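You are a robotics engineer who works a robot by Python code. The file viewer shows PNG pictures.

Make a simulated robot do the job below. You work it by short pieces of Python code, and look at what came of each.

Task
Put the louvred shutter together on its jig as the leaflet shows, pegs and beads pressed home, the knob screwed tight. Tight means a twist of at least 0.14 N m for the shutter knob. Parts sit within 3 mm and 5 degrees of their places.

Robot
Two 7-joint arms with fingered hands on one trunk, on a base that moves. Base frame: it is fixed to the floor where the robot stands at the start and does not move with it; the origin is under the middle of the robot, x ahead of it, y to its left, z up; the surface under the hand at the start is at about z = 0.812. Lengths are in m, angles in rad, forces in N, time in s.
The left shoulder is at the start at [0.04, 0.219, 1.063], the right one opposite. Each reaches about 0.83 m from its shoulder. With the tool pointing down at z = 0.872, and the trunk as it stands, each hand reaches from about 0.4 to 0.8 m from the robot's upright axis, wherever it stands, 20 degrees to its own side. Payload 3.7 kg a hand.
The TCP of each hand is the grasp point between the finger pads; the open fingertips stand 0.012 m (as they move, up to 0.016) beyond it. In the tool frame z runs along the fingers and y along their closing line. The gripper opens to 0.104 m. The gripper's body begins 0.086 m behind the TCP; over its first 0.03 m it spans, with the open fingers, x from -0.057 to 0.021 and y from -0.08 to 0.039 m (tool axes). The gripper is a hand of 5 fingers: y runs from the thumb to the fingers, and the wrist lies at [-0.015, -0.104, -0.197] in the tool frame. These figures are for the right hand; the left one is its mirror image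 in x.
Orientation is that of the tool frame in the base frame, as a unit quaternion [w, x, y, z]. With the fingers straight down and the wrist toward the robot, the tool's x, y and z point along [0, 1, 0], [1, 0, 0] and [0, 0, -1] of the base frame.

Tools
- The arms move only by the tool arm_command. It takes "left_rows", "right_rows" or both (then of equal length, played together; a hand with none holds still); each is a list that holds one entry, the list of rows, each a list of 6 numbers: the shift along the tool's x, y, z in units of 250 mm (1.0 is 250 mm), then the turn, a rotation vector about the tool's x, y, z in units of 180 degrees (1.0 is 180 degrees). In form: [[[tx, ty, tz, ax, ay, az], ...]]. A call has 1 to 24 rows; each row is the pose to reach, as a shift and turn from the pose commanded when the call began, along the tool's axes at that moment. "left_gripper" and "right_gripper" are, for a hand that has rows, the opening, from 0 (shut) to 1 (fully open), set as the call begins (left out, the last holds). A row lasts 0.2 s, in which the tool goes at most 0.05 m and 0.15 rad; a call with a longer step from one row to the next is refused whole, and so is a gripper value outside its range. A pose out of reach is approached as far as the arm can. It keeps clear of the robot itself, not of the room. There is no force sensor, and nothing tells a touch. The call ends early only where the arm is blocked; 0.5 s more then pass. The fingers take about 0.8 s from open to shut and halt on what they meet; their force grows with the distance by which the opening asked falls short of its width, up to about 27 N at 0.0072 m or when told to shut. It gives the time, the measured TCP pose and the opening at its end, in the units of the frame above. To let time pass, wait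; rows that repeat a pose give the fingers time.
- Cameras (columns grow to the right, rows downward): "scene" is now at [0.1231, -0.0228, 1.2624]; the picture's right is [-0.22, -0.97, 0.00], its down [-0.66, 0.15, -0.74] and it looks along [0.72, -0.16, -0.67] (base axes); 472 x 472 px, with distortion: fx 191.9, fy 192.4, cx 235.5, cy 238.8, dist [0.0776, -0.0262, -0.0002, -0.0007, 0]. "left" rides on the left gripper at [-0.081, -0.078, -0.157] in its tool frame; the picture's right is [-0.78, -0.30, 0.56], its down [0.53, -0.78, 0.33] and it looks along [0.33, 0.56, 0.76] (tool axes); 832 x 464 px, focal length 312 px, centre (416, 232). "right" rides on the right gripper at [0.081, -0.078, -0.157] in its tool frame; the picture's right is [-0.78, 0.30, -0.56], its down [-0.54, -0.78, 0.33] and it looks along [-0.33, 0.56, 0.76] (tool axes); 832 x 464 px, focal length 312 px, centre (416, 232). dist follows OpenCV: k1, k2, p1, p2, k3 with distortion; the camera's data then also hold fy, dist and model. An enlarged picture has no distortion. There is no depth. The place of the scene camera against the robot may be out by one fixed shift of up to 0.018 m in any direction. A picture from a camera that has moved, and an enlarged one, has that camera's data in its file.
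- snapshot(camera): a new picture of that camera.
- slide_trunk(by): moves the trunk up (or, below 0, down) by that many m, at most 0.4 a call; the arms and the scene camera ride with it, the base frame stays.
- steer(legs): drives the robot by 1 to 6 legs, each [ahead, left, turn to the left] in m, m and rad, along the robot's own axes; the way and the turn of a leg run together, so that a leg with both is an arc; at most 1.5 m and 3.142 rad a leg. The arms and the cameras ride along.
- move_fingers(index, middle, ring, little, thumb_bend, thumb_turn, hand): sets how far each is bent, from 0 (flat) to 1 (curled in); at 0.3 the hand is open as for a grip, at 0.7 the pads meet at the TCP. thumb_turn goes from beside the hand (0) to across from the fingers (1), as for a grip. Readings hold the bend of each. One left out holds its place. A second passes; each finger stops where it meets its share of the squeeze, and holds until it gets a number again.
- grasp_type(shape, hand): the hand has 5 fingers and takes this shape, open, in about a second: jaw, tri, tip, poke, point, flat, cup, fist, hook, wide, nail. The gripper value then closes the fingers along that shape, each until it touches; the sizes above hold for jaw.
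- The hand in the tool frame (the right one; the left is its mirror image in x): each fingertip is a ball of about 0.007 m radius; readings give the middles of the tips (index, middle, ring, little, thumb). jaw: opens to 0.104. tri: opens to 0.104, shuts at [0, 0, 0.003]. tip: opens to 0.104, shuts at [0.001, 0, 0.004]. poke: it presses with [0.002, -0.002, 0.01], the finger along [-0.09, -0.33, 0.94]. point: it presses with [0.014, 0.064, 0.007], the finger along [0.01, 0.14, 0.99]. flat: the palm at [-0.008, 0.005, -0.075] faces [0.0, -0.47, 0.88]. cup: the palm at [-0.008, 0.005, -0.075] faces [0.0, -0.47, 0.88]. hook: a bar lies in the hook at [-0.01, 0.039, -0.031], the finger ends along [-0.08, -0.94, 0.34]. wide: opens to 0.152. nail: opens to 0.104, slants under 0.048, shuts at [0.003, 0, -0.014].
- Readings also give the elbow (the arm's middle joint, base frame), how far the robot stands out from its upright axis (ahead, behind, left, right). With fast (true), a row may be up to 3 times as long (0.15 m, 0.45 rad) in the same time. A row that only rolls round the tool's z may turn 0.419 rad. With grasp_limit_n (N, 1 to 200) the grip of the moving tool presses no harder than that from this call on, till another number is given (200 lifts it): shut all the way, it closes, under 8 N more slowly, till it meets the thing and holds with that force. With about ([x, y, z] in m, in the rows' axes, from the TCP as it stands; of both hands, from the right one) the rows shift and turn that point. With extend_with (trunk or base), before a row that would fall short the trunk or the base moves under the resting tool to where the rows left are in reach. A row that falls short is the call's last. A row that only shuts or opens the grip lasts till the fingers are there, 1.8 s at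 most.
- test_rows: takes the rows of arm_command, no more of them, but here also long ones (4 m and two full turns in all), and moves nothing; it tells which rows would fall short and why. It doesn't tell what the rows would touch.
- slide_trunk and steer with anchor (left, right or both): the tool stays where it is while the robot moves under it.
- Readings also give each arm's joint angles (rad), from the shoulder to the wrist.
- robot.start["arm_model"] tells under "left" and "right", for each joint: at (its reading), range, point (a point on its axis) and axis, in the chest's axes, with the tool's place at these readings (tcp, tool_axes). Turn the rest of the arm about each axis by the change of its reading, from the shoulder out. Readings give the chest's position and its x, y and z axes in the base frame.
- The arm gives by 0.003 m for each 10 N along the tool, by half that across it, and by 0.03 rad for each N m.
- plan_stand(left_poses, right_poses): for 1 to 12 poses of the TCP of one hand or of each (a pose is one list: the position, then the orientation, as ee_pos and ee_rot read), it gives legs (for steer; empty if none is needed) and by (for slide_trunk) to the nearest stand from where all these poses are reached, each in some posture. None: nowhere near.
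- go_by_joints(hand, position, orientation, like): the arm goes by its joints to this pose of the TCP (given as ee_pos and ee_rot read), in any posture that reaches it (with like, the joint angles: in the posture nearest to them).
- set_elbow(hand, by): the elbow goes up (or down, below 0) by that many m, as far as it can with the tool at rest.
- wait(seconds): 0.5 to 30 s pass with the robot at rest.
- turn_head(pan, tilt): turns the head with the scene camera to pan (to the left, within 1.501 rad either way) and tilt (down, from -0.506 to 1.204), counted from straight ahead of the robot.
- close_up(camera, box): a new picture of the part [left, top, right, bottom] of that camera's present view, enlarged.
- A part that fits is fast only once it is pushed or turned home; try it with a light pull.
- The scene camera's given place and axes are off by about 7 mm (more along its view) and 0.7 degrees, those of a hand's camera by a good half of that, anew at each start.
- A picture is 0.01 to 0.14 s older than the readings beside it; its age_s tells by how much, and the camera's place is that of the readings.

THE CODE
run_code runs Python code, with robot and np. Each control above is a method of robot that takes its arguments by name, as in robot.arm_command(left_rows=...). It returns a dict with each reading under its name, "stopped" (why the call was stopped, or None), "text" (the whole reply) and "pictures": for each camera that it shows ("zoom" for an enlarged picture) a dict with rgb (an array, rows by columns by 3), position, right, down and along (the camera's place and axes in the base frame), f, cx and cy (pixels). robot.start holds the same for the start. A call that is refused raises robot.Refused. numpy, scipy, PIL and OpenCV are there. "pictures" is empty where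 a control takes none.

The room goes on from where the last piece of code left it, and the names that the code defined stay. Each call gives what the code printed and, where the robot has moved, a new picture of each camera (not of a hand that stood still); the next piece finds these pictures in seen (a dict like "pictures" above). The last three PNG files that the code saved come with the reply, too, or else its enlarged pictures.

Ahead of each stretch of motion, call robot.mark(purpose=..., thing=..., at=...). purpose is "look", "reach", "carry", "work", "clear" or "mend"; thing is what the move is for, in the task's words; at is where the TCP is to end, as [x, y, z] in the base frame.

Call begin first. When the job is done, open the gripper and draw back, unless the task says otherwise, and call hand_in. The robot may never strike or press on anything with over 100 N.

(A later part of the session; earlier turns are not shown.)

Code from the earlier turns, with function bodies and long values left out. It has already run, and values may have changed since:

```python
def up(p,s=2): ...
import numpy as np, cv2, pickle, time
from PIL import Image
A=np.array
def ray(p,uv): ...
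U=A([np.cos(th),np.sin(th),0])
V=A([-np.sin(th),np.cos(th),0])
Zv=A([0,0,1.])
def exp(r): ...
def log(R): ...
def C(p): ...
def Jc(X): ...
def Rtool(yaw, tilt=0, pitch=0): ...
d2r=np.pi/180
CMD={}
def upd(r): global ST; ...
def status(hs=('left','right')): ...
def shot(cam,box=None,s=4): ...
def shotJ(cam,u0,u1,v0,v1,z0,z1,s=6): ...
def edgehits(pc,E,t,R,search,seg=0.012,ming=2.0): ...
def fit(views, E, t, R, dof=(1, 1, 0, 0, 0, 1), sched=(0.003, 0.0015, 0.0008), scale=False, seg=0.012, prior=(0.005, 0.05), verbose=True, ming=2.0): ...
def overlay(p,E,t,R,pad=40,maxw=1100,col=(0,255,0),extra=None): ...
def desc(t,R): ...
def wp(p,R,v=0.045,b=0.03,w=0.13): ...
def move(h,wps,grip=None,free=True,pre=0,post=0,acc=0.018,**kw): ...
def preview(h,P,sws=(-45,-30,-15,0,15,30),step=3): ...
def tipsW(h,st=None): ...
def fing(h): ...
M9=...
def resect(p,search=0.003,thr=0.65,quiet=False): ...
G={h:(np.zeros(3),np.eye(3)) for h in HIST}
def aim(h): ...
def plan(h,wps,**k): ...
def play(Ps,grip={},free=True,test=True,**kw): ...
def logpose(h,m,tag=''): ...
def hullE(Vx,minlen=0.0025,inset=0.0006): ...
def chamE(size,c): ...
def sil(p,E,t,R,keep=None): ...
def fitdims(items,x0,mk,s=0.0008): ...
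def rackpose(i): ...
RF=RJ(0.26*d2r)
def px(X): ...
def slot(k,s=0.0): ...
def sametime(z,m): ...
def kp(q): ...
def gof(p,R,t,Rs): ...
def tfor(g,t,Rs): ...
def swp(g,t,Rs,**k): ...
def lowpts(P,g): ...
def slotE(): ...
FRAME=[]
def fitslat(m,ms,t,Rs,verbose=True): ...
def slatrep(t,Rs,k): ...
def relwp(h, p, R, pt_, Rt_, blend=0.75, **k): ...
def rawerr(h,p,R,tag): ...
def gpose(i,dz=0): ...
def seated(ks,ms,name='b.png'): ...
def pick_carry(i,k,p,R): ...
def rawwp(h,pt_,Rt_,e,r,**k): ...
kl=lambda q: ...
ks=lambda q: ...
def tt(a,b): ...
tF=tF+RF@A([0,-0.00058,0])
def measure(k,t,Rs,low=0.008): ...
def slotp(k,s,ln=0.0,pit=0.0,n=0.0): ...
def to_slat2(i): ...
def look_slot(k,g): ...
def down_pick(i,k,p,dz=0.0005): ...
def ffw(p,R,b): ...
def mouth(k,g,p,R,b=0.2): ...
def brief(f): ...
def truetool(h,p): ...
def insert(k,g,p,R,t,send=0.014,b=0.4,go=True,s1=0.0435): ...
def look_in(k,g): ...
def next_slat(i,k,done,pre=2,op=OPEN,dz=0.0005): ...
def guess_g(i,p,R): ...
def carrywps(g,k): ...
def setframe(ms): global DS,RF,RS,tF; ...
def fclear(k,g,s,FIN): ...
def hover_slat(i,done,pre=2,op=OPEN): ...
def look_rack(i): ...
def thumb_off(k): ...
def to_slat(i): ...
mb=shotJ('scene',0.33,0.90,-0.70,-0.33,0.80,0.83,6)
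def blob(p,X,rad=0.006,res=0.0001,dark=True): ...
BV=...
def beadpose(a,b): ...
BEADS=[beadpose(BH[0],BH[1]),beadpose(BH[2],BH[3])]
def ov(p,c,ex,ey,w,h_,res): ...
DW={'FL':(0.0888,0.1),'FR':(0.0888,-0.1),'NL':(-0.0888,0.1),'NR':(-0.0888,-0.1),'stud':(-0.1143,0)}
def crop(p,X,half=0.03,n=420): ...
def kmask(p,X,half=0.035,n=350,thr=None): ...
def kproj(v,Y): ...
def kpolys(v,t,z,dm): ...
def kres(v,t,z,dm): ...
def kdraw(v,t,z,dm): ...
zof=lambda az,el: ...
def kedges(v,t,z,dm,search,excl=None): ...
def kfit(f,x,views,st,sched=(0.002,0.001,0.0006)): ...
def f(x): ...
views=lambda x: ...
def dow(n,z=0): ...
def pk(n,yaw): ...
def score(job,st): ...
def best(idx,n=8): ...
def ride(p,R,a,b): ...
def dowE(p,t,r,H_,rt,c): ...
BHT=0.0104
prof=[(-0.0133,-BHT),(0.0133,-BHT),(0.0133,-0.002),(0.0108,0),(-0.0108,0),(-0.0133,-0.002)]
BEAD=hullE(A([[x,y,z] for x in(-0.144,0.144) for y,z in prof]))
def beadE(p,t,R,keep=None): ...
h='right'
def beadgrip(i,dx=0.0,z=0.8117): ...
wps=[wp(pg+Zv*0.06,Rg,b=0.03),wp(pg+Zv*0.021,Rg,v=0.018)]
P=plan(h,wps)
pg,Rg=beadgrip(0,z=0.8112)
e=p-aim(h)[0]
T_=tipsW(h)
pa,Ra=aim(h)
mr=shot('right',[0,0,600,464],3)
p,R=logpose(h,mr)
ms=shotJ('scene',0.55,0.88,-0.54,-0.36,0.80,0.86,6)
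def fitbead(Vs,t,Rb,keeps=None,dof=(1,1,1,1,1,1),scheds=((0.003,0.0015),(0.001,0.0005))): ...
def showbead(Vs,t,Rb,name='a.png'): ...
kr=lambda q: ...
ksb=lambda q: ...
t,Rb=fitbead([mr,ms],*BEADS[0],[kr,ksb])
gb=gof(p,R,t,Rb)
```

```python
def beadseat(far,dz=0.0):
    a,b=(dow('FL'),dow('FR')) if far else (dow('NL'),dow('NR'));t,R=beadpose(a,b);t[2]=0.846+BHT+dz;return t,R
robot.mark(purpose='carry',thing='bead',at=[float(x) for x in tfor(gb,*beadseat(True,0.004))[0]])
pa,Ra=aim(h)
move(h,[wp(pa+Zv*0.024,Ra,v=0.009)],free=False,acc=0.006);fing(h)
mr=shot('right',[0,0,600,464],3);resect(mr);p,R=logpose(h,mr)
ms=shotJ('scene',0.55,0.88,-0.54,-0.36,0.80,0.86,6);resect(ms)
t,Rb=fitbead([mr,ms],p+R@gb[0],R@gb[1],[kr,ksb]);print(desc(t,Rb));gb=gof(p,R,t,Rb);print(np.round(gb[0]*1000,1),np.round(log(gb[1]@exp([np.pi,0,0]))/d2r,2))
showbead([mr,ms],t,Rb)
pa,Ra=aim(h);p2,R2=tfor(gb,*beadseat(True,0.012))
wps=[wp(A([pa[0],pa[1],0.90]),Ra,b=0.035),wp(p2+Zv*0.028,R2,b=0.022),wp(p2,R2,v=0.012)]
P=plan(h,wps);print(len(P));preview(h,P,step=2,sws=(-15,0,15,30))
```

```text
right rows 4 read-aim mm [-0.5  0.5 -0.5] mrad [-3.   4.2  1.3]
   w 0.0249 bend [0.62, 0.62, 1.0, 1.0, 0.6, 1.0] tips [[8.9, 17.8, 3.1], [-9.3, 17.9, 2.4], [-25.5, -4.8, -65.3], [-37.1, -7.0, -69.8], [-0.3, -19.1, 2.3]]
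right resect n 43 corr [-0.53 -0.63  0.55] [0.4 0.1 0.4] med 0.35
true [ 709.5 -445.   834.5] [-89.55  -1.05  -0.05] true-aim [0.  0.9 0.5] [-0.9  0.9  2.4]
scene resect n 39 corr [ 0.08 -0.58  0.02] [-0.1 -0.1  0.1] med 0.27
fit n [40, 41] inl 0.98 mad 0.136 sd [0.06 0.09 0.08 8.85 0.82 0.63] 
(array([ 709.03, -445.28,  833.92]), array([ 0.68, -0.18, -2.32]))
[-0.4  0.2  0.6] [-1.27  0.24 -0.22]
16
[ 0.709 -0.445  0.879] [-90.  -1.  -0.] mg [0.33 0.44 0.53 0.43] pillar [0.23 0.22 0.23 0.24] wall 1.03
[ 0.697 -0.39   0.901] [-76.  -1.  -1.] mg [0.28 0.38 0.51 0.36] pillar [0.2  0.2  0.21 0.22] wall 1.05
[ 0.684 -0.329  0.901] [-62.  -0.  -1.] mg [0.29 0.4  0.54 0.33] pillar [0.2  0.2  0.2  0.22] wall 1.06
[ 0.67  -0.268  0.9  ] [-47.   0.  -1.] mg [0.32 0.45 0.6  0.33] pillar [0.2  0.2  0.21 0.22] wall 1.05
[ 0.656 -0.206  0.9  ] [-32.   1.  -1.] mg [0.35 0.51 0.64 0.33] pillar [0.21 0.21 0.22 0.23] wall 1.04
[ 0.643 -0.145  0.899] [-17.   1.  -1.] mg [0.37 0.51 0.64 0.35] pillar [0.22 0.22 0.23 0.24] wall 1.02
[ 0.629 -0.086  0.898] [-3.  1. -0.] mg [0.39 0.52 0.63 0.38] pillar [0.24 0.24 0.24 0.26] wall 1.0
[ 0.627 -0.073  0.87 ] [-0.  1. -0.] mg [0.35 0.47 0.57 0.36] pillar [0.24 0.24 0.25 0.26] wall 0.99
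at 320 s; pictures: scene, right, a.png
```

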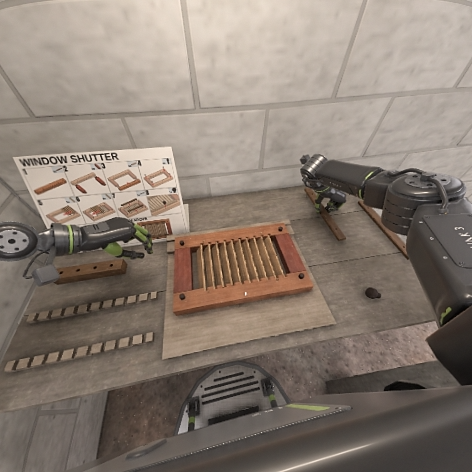

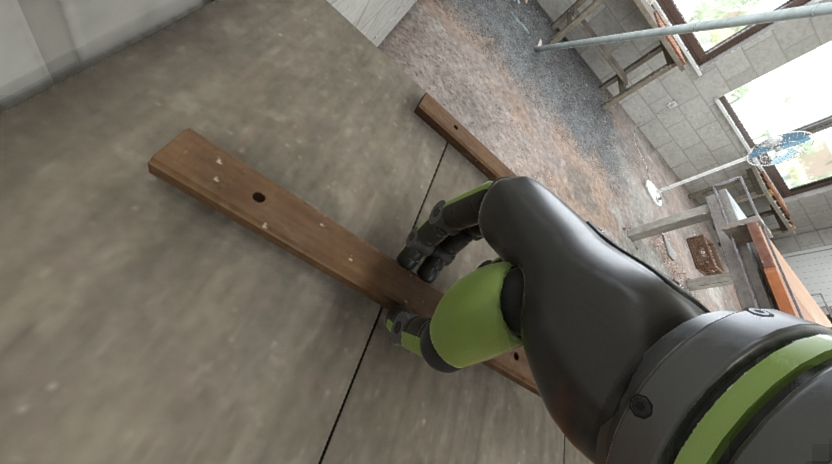

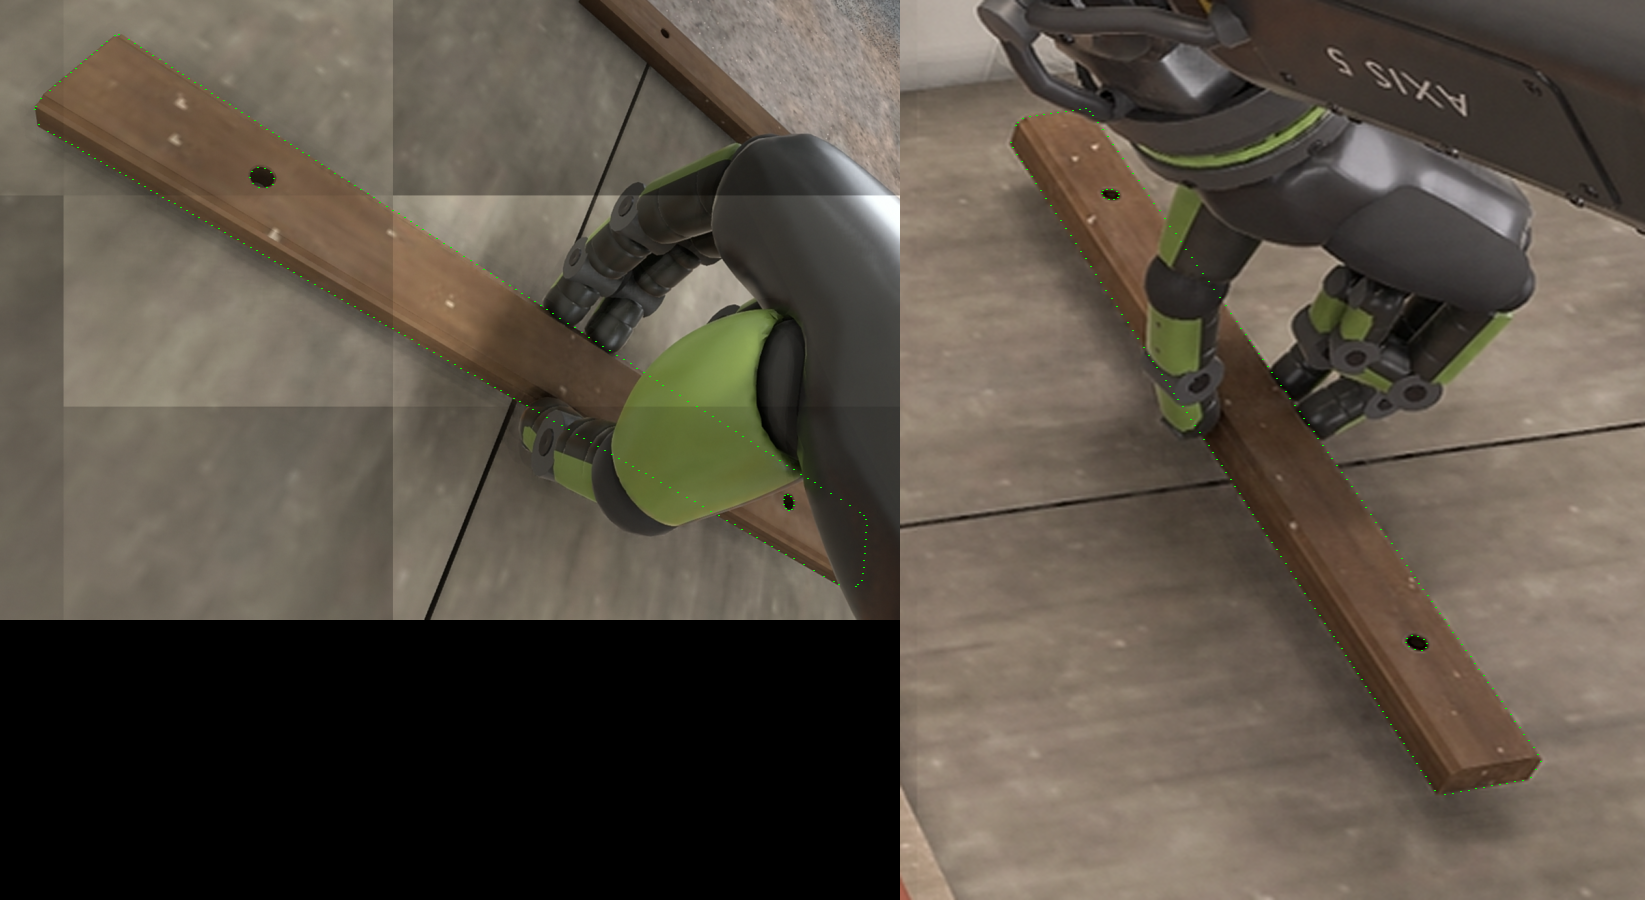

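```python
t0b,R0b=BEADS[0]
def edgeoff(p_,y,z,xs=(-0.13,0.13),s=0.0008):
    hs=edgehits(C(p_),[(A([xs[0],y,z]),A([xs[1],y,z]),None,None)],t0b,R0b,s,0.012,1.5);o=[]
    for Xm,uv,nn,sc in hs:
        cp=R0b.T@(C(p_)['position']-t0b);d=R0b.T@ray(C(p_),uv);o.append(cp[1]+d[1]*(z-cp[2])/d[2])
    return (np.median(o)*1000,np.std(o)*1000,len(o),cp[1]/cp[2]) if o else None
for nm in('mb','m9r','m2r','mr','ml','m1r','m0s'):
    print(nm,end=' ')
    for lab,y,z in(('Lbot',0.0133,-BHT),('Lside',0.0133,-0.002),('Ltop',0.0108,0),('Rtop',-0.0108,0),('Rside',-0.0133,-0.002),('Rbot',-0.0133,-BHT)):
        r=edgeoff(BV[nm],y,z,s=0.0006)
        if r: print(lab,'%.2f(%.2f)'%r[:2],end=' ');sl=r[3]
    print('slope %.2f'%sl)
```

```text
mb Lbot 13.71(0.04) Lside 13.28(0.03) Ltop 10.62(0.27) Rtop -11.80(0.11) Rside -13.63(0.12) Rbot -13.08(0.59) slope 0.75
m9r Lbot 13.49(0.03) Lside 13.32(0.04) Ltop 10.70(0.17) Rtop -10.97(0.38) Rside -13.58(0.40) Rbot -13.83(0.39) slope 0.40
m2r Lbot 13.08(0.02) Lside 13.34(0.01) Ltop 10.70(0.01) Rtop -10.90(0.02) Rside -13.60(0.01) Rbot -13.66(0.01) slope -0.05
mr Lbot 12.90(0.01) Lside 13.40(0.02) Ltop 10.73(0.01) Rtop -10.85(0.03) Rside -13.52(0.01) Rbot -13.54(0.43) slope -0.17
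ml Lbot 13.97(0.05) Lside 13.11(0.04) Ltop 10.58(0.05) Rtop -11.00(0.04) Rside -14.13(0.03) Rbot -13.70(0.18) slope 1.55
m1r Lbot 13.53(0.05) Lside 13.33(0.04) Ltop 10.63(0.10) Rtop -11.85(0.43) Rside -13.60(0.34) Rbot -13.47(0.88) slope 0.63
m0s Lbot 13.75(0.05) Lside 13.18(0.06) Ltop 10.53(0.34) Rtop -11.45(0.26) Rside -13.54(0.17) Rbot -13.05(0.73) slope 1.00
at 320 s; pictures: none, as the robot has not moved
```

```python
BHT=0.011
prof=[(-0.01348,-BHT),(0.01348,-BHT),(0.01348,-0.002),(0.0108,0),(-0.0108,0),(-0.01348,-0.002)]
BEAD=hullE(A([[x,y,z] for x in(-0.144,0.144) for y,z in prof]))
Vs=[mb,BV['m9r'],BV['m2r']];print('at rest',desc(*fitbead(Vs,*BEADS[0])))
t,Rb=fitbead([mr,ms],p+R@gb[0],R@gb[1],[kr,ksb]);print(desc(t,Rb));gb=gof(p,R,t,Rb);print(np.round(gb[0]*1000,1),np.round(log(gb[1]@exp([np.pi,0,0]))/d2r,2))
pa,Ra=aim(h);p2,R2=tfor(gb,*beadseat(True,0.012))
wps=[wp(A([pa[0],pa[1],0.897]),Ra,b=0.035),wp(p2+Zv*0.026,R2,b=0.02),wp(p2,R2,v=0.009)]
move(h,wps,free=False);fing(h)
def beadrep(t,Rb,far):
    t0,R0=beadseat(far);o=[]
    for n,x in((('FL' if far else 'NL'),0.1),(('FR' if far else 'NR'),-0.1)):
        e=RF.T@(t+Rb@A([x,0,-BHT])-dow(n))*1000;o.append(e);print(n,'hole bottom from dowel foot (u,v,z)',np.round(e,2),end='  ')
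    print('roll %.2f'%(log(R0.T@Rb)[0]/d2r));return A(o)
def look_bead(far,gb,useleft=True):
    mr=shot('right',[0,0,640,464],3);resect(mr);p,R=logpose('right',mr);rawerr('right',p,R,'bead')
    ms=shotJ('scene',0.33,0.75,-0.40,0.14,0.80,0.88,6);resect(ms)
    Vs=[mr,ms];ks_=[kr,None]
    if useleft:
        ml=shot('left',[380,0,832,340],5);resect(ml);Vs.append(ml);ks_.append(lambda q:q[0]>0.03 or q[0]<-0.05)
    t,Rb=fitbead(Vs,p+R@gb[0],R@gb[1],ks_);e=beadrep(t,Rb,far);g2=gof(p,R,t,Rb)
    print('in hand',np.round(g2[0]*1000,1),np.round(log(g2[1]@exp([np.pi,0,0]))/d2r,2))
    for v_ in Vs:
        a,b=fit([v_],FRAME,tF,RF,dof=(1,1,0,0,0,1),sched=(0.001,0.0005),verbose=False);print('frame',np.round(RF.T@(a-tF)*1000,2)[:2],round(log(RF.T@b)[2]*1000,1),end=' ')
    showbead(Vs[:2],t,Rb)
    if useleft: showbead(Vs[2:],t,Rb,'b.png')
    globals().update(BVs=Vs);return g2,p,R,t,Rb
gb,p,R,t,Rb=look_bead(True,gb)
```

```text
fit n [69, 71, 30] inl 0.98 mad 0.043 sd [0.05 0.03 0.05 4.43 0.48 0.26] 
at rest (array([ 709.1 , -445.51,  810.96]), array([ 0.29,  0.01, -0.03]))
fit n [46, 42] inl 0.97 mad 0.059 sd [0.06 0.06 0.07 6.51 0.66 0.45] 
(array([ 709.15, -445.71,  833.87]), array([ 0.59, -0.05,  0.16]))
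[-0.3  0.7  0.6] [ 1.21  0.1  -0.14]
right rows 16 read-aim mm [ 3.2  3.1 -1.8] mrad [-0.6 -0.4 -1.5]
   w 0.0249 bend [0.62, 0.62, 1.0, 1.0, 0.61, 1.0] tips [[8.9, 17.8, 3.1], [-9.3, 17.9, 2.4], [-24.7, -3.5, -65.9], [-37.1, -7.0, -69.8], [0.2, -18.2, 2.4]]
right resect n 34 corr [-0.48 -0.79  0.26] [-0.   0.1 -1. ] med 0.50
true [628.  -69.1 867.2] [ 0.08 -1.1   0.02] true-aim [ 2.7  3.9 -2.5] [ 2.   1.9 -1. ]
bead true-CMD [ 1.9  3.8 -3.9] [ 3.5 -2.   0.9]
scene resect n 91 corr [ 0.47 -0.81 -0.02] [ 0.  -0.1  0.1] med 0.24
left resect n 63 corr [-1.13 -0.44  0.52] [-0.5  1.4  0.3] med 0.26
fit n [48, 69, 41] inl 0.90 mad 0.103 sd [0.06 0.05 0.07 4.87 0.66 0.48] 
FL hole bottom from dowel foot (u,v,z) [ 1.58  3.78 10.13]  FR hole bottom from dowel foot (u,v,z) [3.87 3.79 9.21]  roll -0.74
in hand [-0.5  0.6  0.5] [ 0.36  0.26 -0.85]
frame [ 0.41 -0.12] -0.7 frame [-0.1  -0.05] -0.3 frame [0.   0.09] -0.0
at 325 s; pictures: scene, right, a.png, b.png
```

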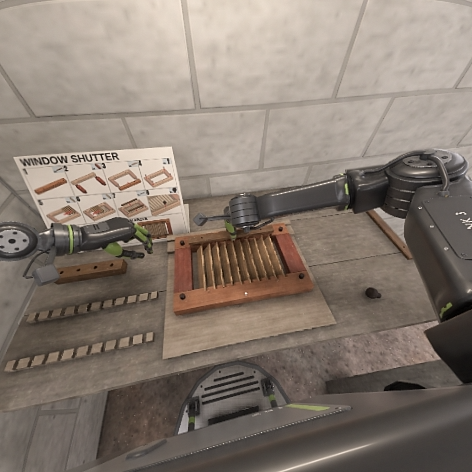

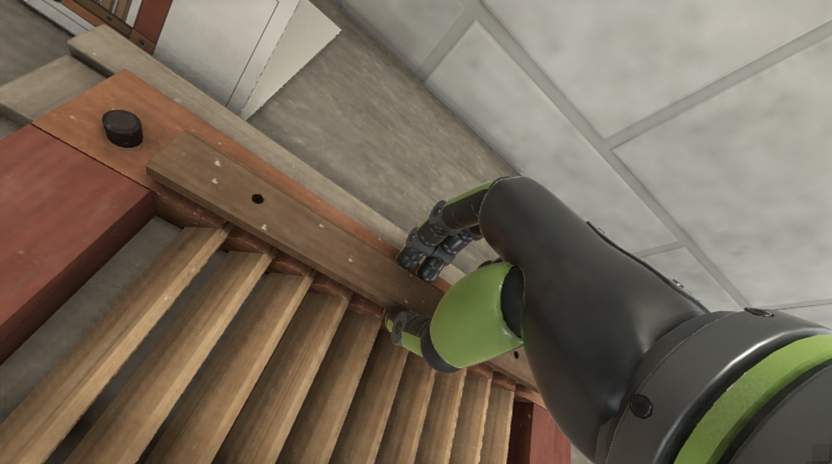

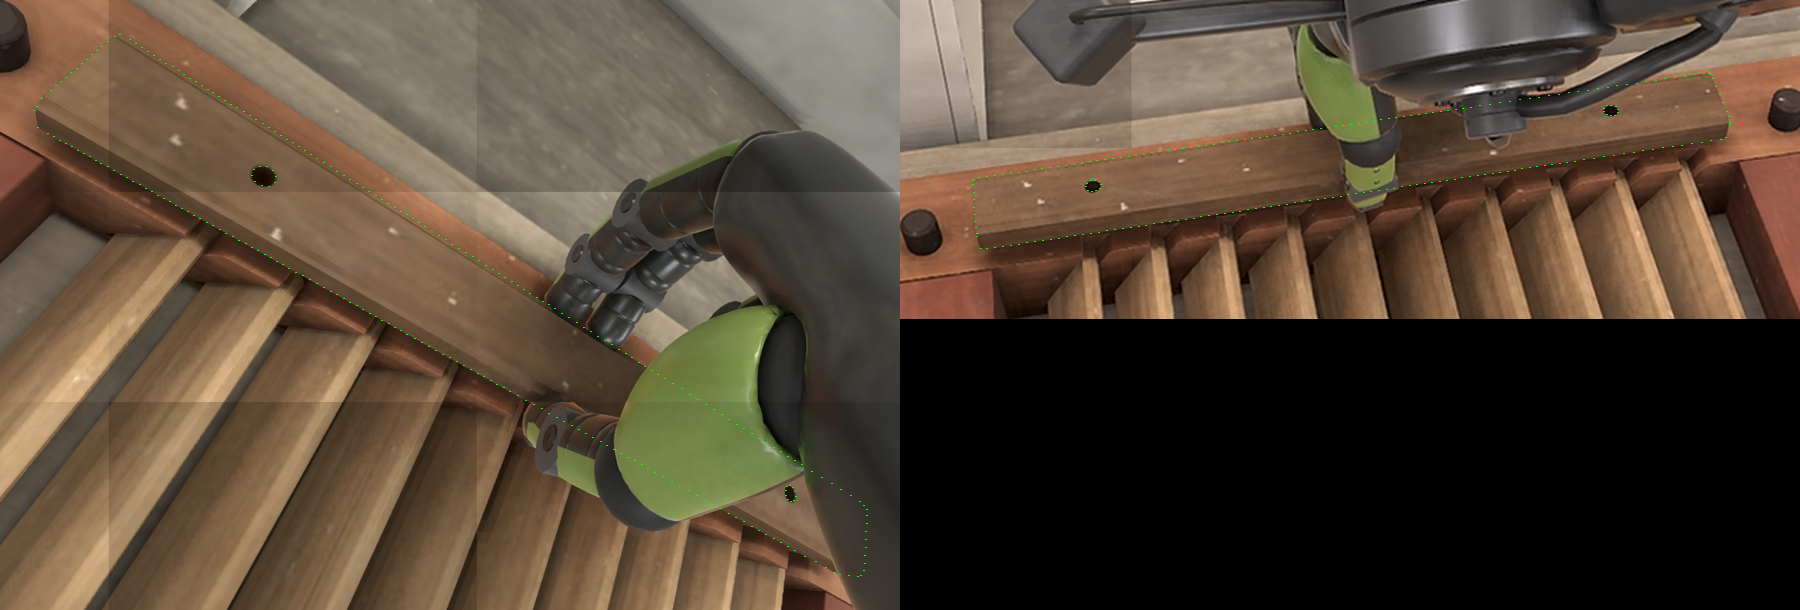

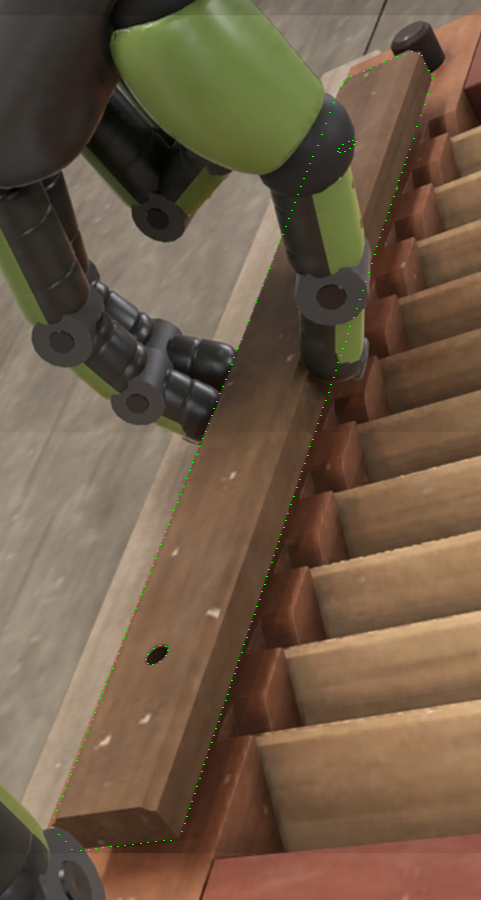

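```python
def bead_to(far,gb,p,R,dz,blend,n=4,dxy=(0,0),go=True):
    pt_,Rt_=tfor(gb,*beadseat(far,dz));pt_=pt_+RF@A([dxy[0],dxy[1],0]);w_=relwp('right',p,R,pt_,Rt_,blend=blend)
    Gt,GD=G['right'];p1,R1_=GD.T@(w_['p']-Gt),GD.T@w_['R'];p0,R0=CMD['right'];rv=log(R1_@R0.T)
    print('command step',np.round(Jc(p1-p0)*1000,1),np.round(Jc(rv)*1000,1))
    P=[(p0+(p1-p0)*s,exp(rv*s)@R0) for s in np.linspace(0,1,n+1)[1:]]
    return play({'right':P},free=False)
bead_to(True,gb,p,R,0.0098,0.45,n=4)
gb,p,R,t,Rb=look_bead(True,gb)
```

```text
command step [-1.1 -1.6 -1.2] [ -3.7  13.9 -12. ]
right rows 4 read-aim mm [1.2 1.5 0.2] mrad [-2.2 -2.   0.5]
right resect n 32 corr [-0.07 -1.39  0.85] [ 0.2 -1.1 -0.8] med 0.32
true [625.  -73.  867.3] [-0.49 -0.41 -0.41] true-aim [ 0.8  1.6 -1.1] [-1.8  0.1  1. ]
bead true-CMD [ 0.   1.5 -2.5] [-0.2 -3.8  2.9]
scene resect n 90 corr [ 0.47 -0.81 -0.04] [ 0.  -0.1  0.1] med 0.25
left resect n 61 corr [-1.12 -0.5   0.59] [-0.4  1.3  0.3] med 0.23
fit n [47, 68, 46] inl 0.84 mad 0.094 sd [0.05 0.06 0.07 4.38 0.6  0.49] 
FL hole bottom from dowel foot (u,v,z) [-0.83 -0.23  9.46]  FR hole bottom from dowel foot (u,v,z) [-0.21 -0.22 10.19]  roll 0.41
in hand [-0.5  0.5  0.5] [ 0.82  0.2  -0.94]
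frame [ 0.54 -0.14] -0.5 frame [-0.1  -0.07] -0.4 frame [-0.01  0.03] -0.1
at 326 s; pictures: scene, right, a.png, b.png
```

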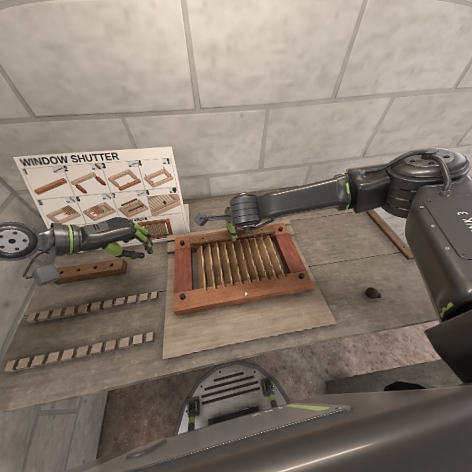

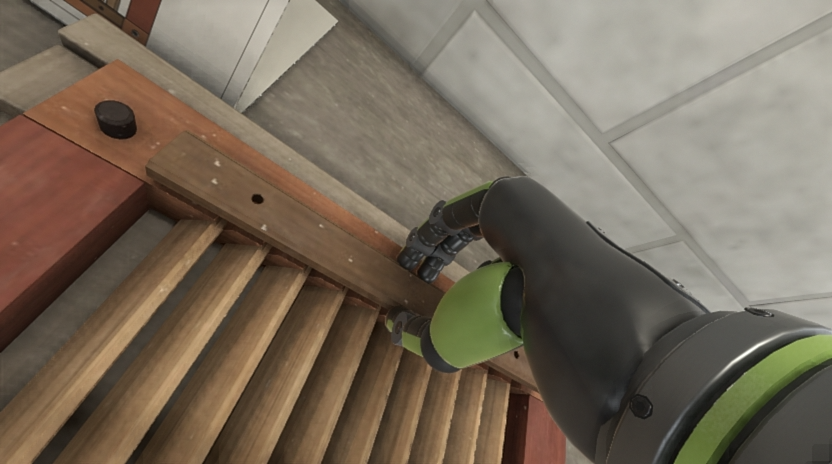

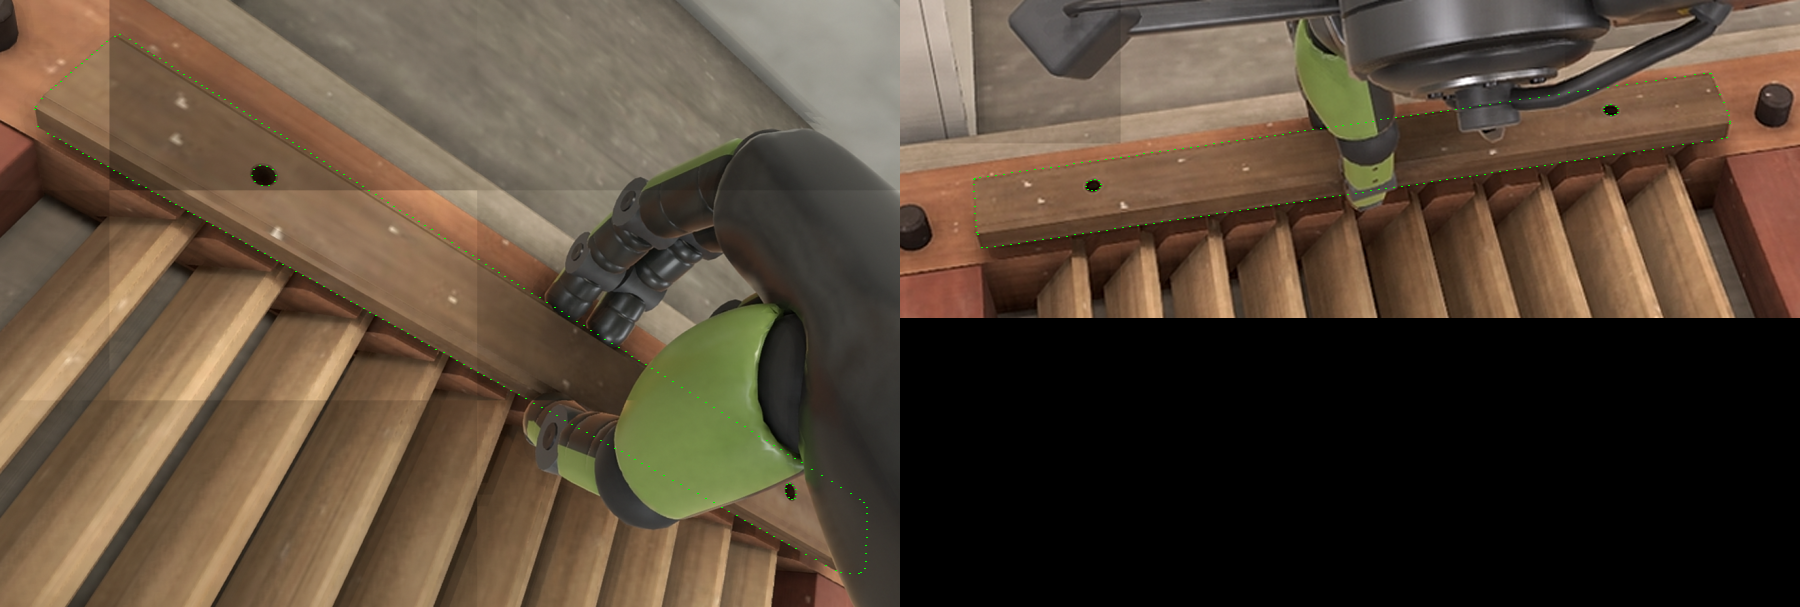

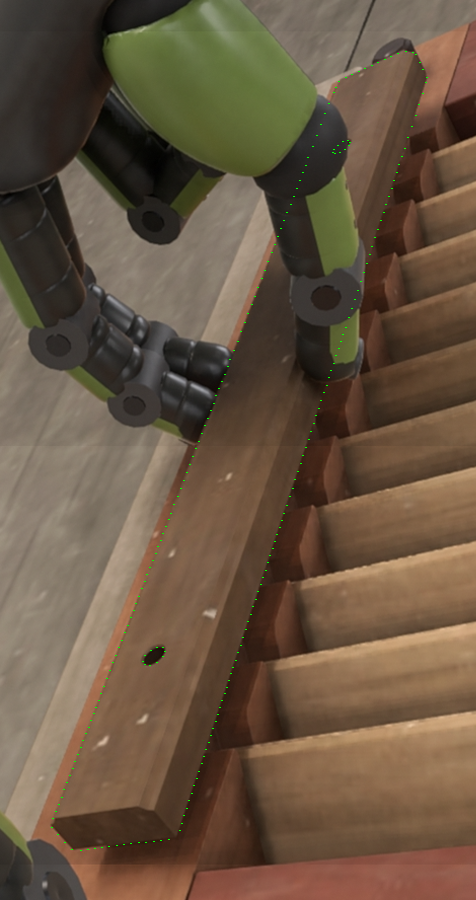

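```python
status()
mr,ms,ml=BVs
def fixcam(p_):
    # shift and turn this camera so that the frame it sees falls on the known frame pose
    a,b=fit([p_],FRAME,tF,RF,dof=(1,1,1,1,1,1),sched=(0.001,0.0005),prior=(0.0005,0.002),verbose=True)
    print('   frame seen at',np.round(RF.T@(a-tF)*1000,2),np.round(log(RF.T@b)*1000,1));return a,b
for v_ in BVs: fixcam(v_)
kl_=lambda q:q[0]>0.03 or q[0]<-0.05
for nm,Vs,ks_ in(('scene+left',[ms,ml],[None,kl_]),('right+left',[mr,ml],[kr,kl_]),('right+scene',[mr,ms],[kr,None])):
    print(nm);t_,R_=fitbead(Vs,t,Rb,ks_,scheds=((0.001,0.0005),));beadrep(t_,R_,True)
```

```text
t 325.7 base [0.0946 0.0069] 0.02 chest z 1.1762
left [0.5504 0.1733 0.9347] [-58.73 -19.31  -5.33] w 0.0094 q [ 0.96   1.127 -1.117  1.913  1.847 -0.681 -0.571] sw -8 elb [0.257 0.506 1.096] clr [0.74  0.159 0.256]
right [ 0.6254 -0.0731  0.8686] [-0.52 -0.53 -0.44] w 0.0249 q [ 1.534  0.524 -1.888  1.798 -2.379  1.178 -1.566] sw 12 elb [ 0.429 -0.349  1.16 ] clr [0.248 0.751 0.236]
fit n [45] inl 0.89 mad 0.075 sd [0.17 0.29 0.64 1.59 3.67 0.76] 
   frame seen at [ 0.86  0.21 -0.25] [ 0.7  4.9 -0.5]
fit n [136] inl 0.80 mad 0.119 sd [0.08 0.07 0.14 0.88 0.59 0.48] 
   frame seen at [ 0.04 -0.06 -0.09] [ 0.5 -3.3 -0.2]
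fit n [120] inl 0.87 mad 0.075 sd [0.02 0.11 0.07 0.35 0.62 0.16] 
   frame seen at [-0.04  0.06  0.12] [ 0.1 -1.7 -0. ]
scene+left
fit n [69, 42] inl 0.84 mad 0.086 sd [0.07 0.11 0.13 4.65 0.98 0.87] 
FL hole bottom from dowel foot (u,v,z) [-1.04 -0.22  9.65]  FR hole bottom from dowel foot (u,v,z) [-0.31 -0.22 10.37]  roll 0.44
right+left
fit n [48, 46] inl 0.86 mad 0.073 sd [0.07 0.05 0.07 5.21 0.61 0.49] 
FL hole bottom from dowel foot (u,v,z) [-0.75 -0.21  9.46]  FR hole bottom from dowel foot (u,v,z) [-0.17 -0.21 10.04]  roll 0.16
right+scene
fit n [47, 70] inl 0.78 mad 0.089 sd [0.06 0.06 0.09 5.75 1.08 0.67] 
FL hole bottom from dowel foot (u,v,z) [-0.65 -0.16  9.14]  FR hole bottom from dowel foot (u,v,z) [-0.21 -0.16 10.24]  roll 0.44
at 326 s; pictures: none, as the robot has not moved
```

```python
def nudge(h,d,rv=(0,0,0),n=4,first=0.5,**kw):
    # commanded shift d (base) and turn rv; the sideways part is done within the first share of the rows
    p0,R0=CMD[h];d=A(d,float);P=[]
    for s in np.linspace(0,1,n+1)[1:]:
        s2=min(1,s/first);P.append((p0+A([d[0]*s2,d[1]*s2,d[2]*s]),exp(A(rv,float)*s2)@R0))
    return play({h:P},free=False,**kw)
nudge('right',U*0.0007+V*0.0002-Zv*0.0072,-Zv*0.003+U*0.002,n=6,first=0.34);fing('right')
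gb2,p,R,t,Rb=look_bead(True,gb)
```

```text
right rows 6 read-aim mm [0.1 0.2 0.9] mrad [-1.4 -1.8 -2.2]
   w 0.0249 bend [0.62, 0.62, 1.0, 1.0, 0.61, 1.0] tips [[8.9, 17.8, 3.1], [-9.3, 17.9, 2.4], [-24.7, -3.5, -65.9], [-37.1, -7.0, -69.8], [0.2, -18.2, 2.4]]
right resect n 35 corr [ 0.39 -0.12 -0.61] [-0.4  0.7  1.1] med 0.28
true [625.2 -73.4 862.2] [-0.77 -0.45 -0.28] true-aim [0.2 1.  1. ] [-1.5 -0.6 -0.8]
bead true-CMD [-0.5  1.  -0.5] [ 0.1 -4.6  1.1]
scene resect n 85 corr [ 0.47 -0.77 -0.1 ] [-0.  -0.1  0.1] med 0.26
left resect n 55 corr [-1.17 -0.59  0.55] [-0.5  1.3  0.3] med 0.33
fit n [45, 68, 43] inl 0.85 mad 0.090 sd [0.05 0.05 0.06 4.44 0.55 0.4 ] 
FL hole bottom from dowel foot (u,v,z) [ 0.08 -0.45  4.88]  FR hole bottom from dowel foot (u,v,z) [-0.36 -0.45  5.23]  roll 0.04
in hand [-0.4  0.7  0.2] [ 0.49  0.18 -0.92]
frame [0.42 0.05] -0.7 frame [-0.1  -0.07] -0.3 frame [-0.01  0.09] -0.0
at 327 s; pictures: scene, right, a.png, b.png
```

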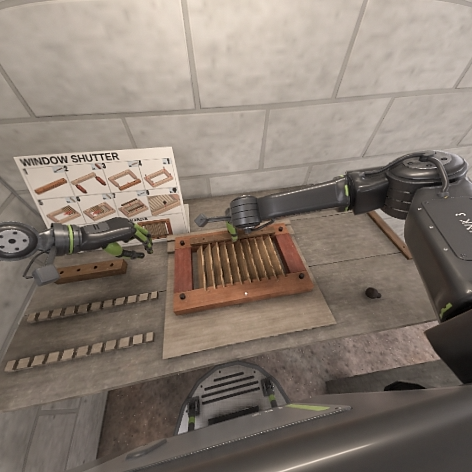

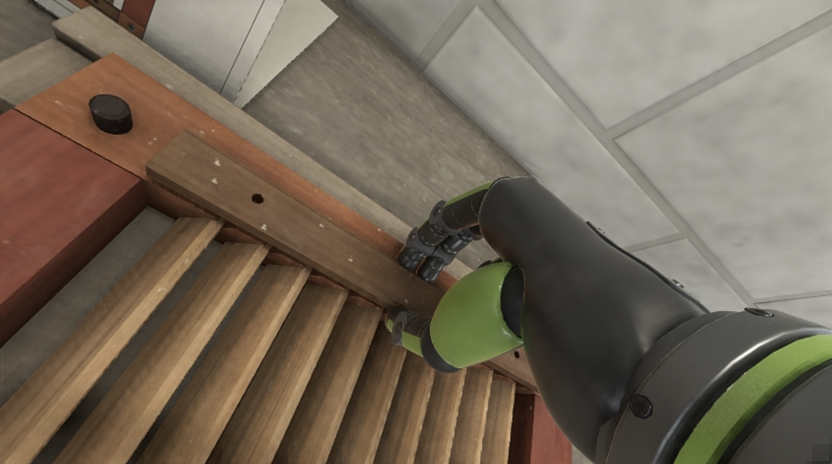

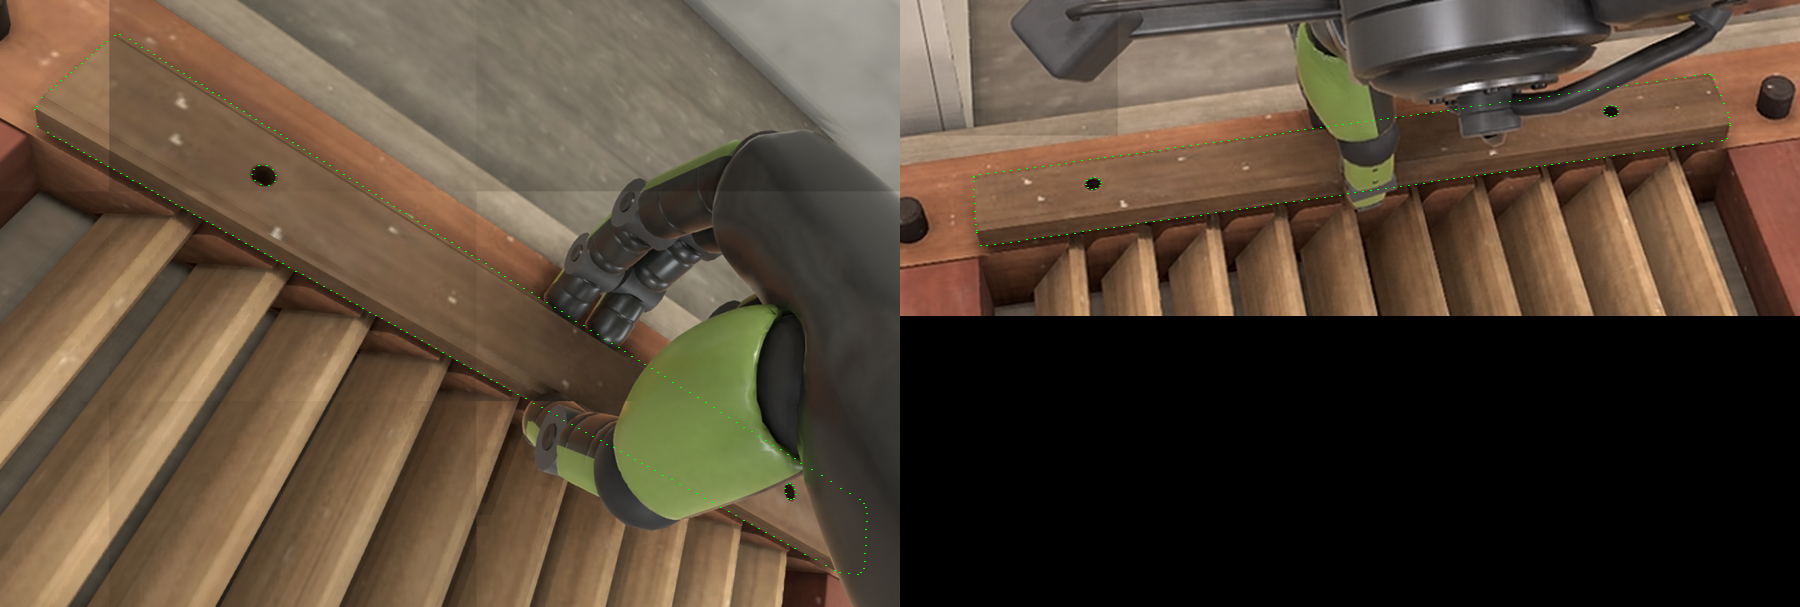

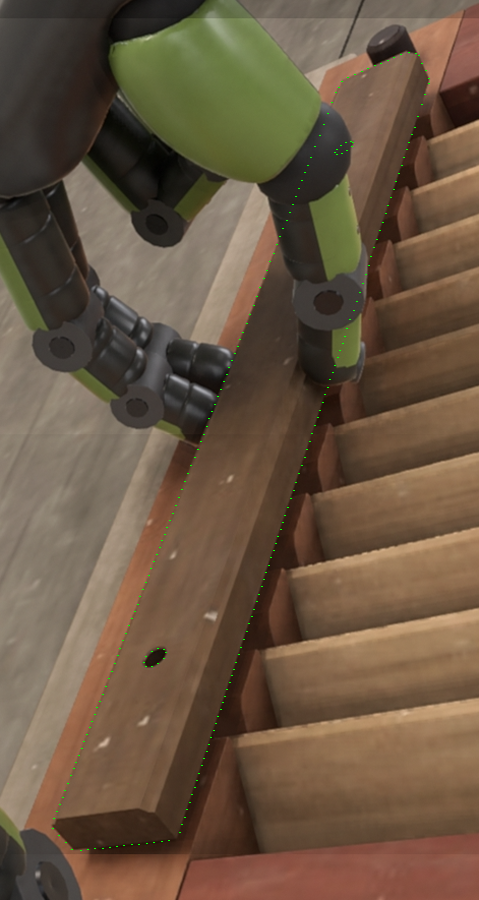

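```python
robot.mark(purpose='work',thing='bead',at=[float(x) for x in tfor(gb,*beadseat(True,0.0))[0]])
nudge('right',V*0.0003-Zv*0.0075,n=5);fing('right')
gb2,p,R,t,Rb=look_bead(True,gb)
```

```text
right rows 5 read-aim mm [1.1 1.8 3.7] mrad [-1.2 -4.6  0.7]
   w 0.0252 bend [0.62, 0.62, 1.0, 1.0, 0.61, 1.0] tips [[8.9, 17.8, 3.1], [-9.3, 17.9, 2.4], [-24.7, -3.5, -65.9], [-37.1, -7.0, -69.8], [0.2, -18.2, 2.4]]
right resect n 31 corr [ 0.59 -0.81  0.57] [ 0.2 -0.9 -0.6] med 0.39
true [625.8 -72.9 856.7] [-0.69 -0.65 -0.21] true-aim [0.8 1.1 3. ] [-0.2 -4.1  0.5]
bead true-CMD [0.1 1.1 1.5] [ 1.3 -8.1  2.4]
scene resect n 81 corr [ 0.54 -0.82 -0.09] [ 0. -0.  0.] med 0.26
left resect n 52 corr [-1.21 -0.47  0.57] [-0.4  1.4  0.3] med 0.30
fit n [46, 62, 46] inl 0.76 mad 0.149 sd [0.05 0.06 0.07 5.15 0.68 0.56] 
FL hole bottom from dowel foot (u,v,z) [ 0.4  -0.18 -0.16]  FR hole bottom from dowel foot (u,v,z) [ 0.41 -0.18 -0.14]  roll -1.61
in hand [-0.6  0.3 -0.1] [-0.96  0.22 -0.97]
frame [ 0.42 -0.08] -1.3 frame [-0.07 -0.07] -0.4 frame [0.01 0.07] -0.0
at 328 s; pictures: scene, right, a.png, b.png
```

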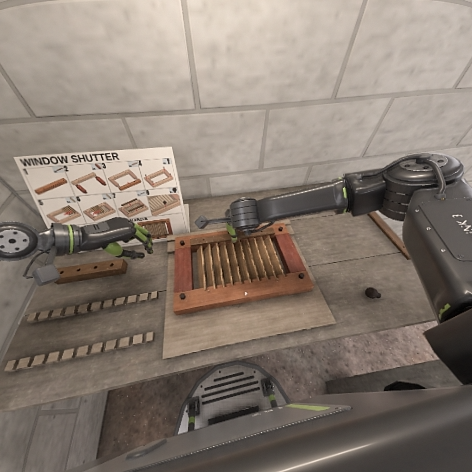

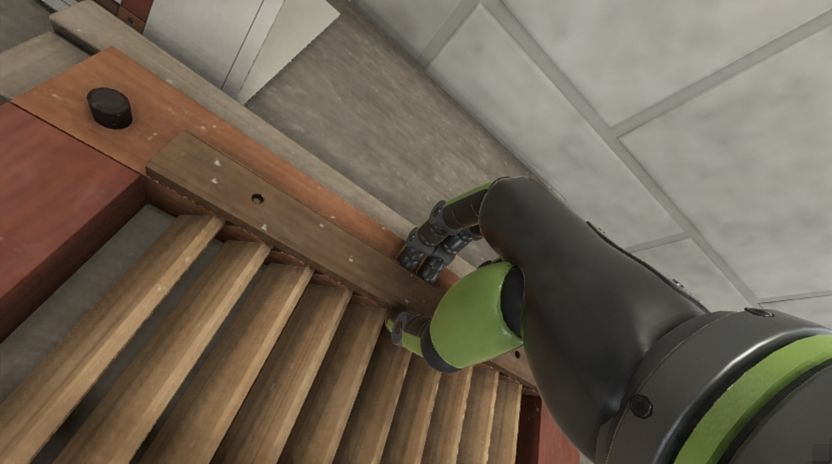

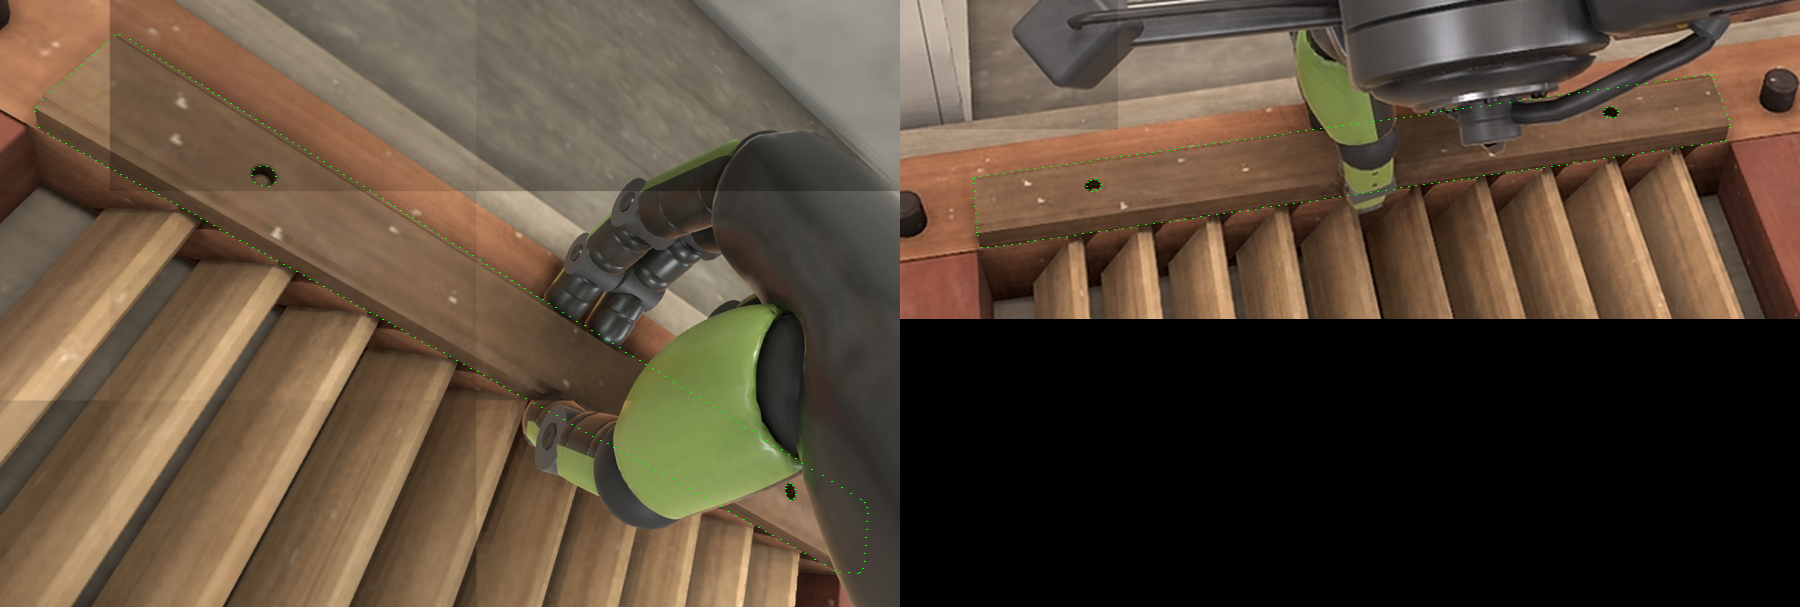

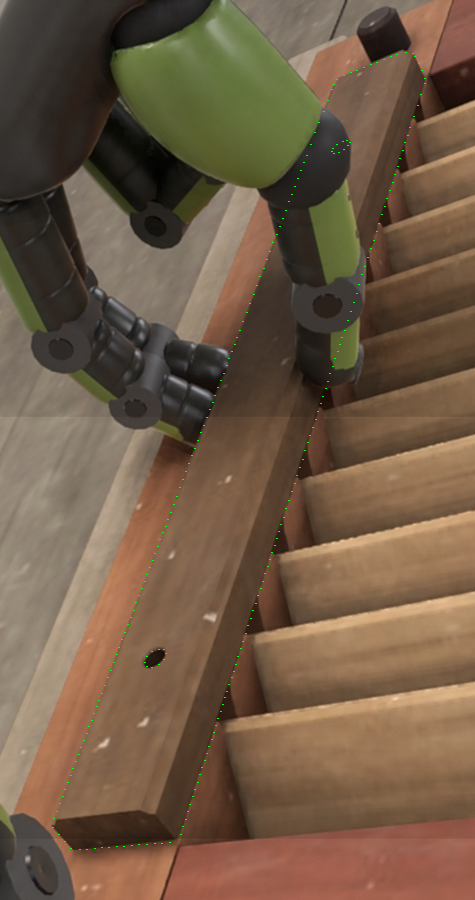

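```python
nudge('right',-Zv*0.004,n=3);fing('right')
gb2,p,R,t,Rb=look_bead(True,gb2)
```

```text
right rows 3 read-aim mm [1.4 2.  7.3] mrad [ 0.6 -8.7 -2.1]
   w 0.0253 bend [0.63, 0.62, 1.0, 1.0, 0.61, 1.0] tips [[8.9, 17.8, 3.1], [-9.3, 17.9, 2.4], [-24.7, -3.5, -65.9], [-37.1, -7.0, -69.8], [-0.6, -18.7, 2.9]]
right resect n 33 corr [ 0.74 -1.13  1.33] [-0.1 -0.6 -0.3] med 0.49
true [626.2 -72.8 855.8] [-0.72 -0.9  -0.12] true-aim [1.2 1.3 6.1] [ 1.2 -8.4 -0. ]
bead true-CMD [0.6 1.2 4.6] [  2.7 -12.4   1.9]
scene resect n 80 corr [ 0.48 -0.74 -0.03] [-0. -0.  0.] med 0.24
left resect n 50 corr [-0.53 -0.75  0.04] [ 1.3 -0.9 -1.7] med 0.29
fit n [42, 66, 44] inl 0.76 mad 0.141 sd [0.06 0.08 0.1  5.48 0.91 0.73] 
FL hole bottom from dowel foot (u,v,z) [ 0.46 -0.26 -0.38]  FR hole bottom from dowel foot (u,v,z) [ 0.7  -0.26 -0.74]  roll -1.56
in hand [-0.8  0.  -0.6] [-0.66  0.25 -1.06]
frame [ 0.33 -0.41] -1.1 frame [-0.11 -0.02] -0.7 frame [-0.02  0.14] 0.0
at 329 s; pictures: scene, a.png, b.png
```

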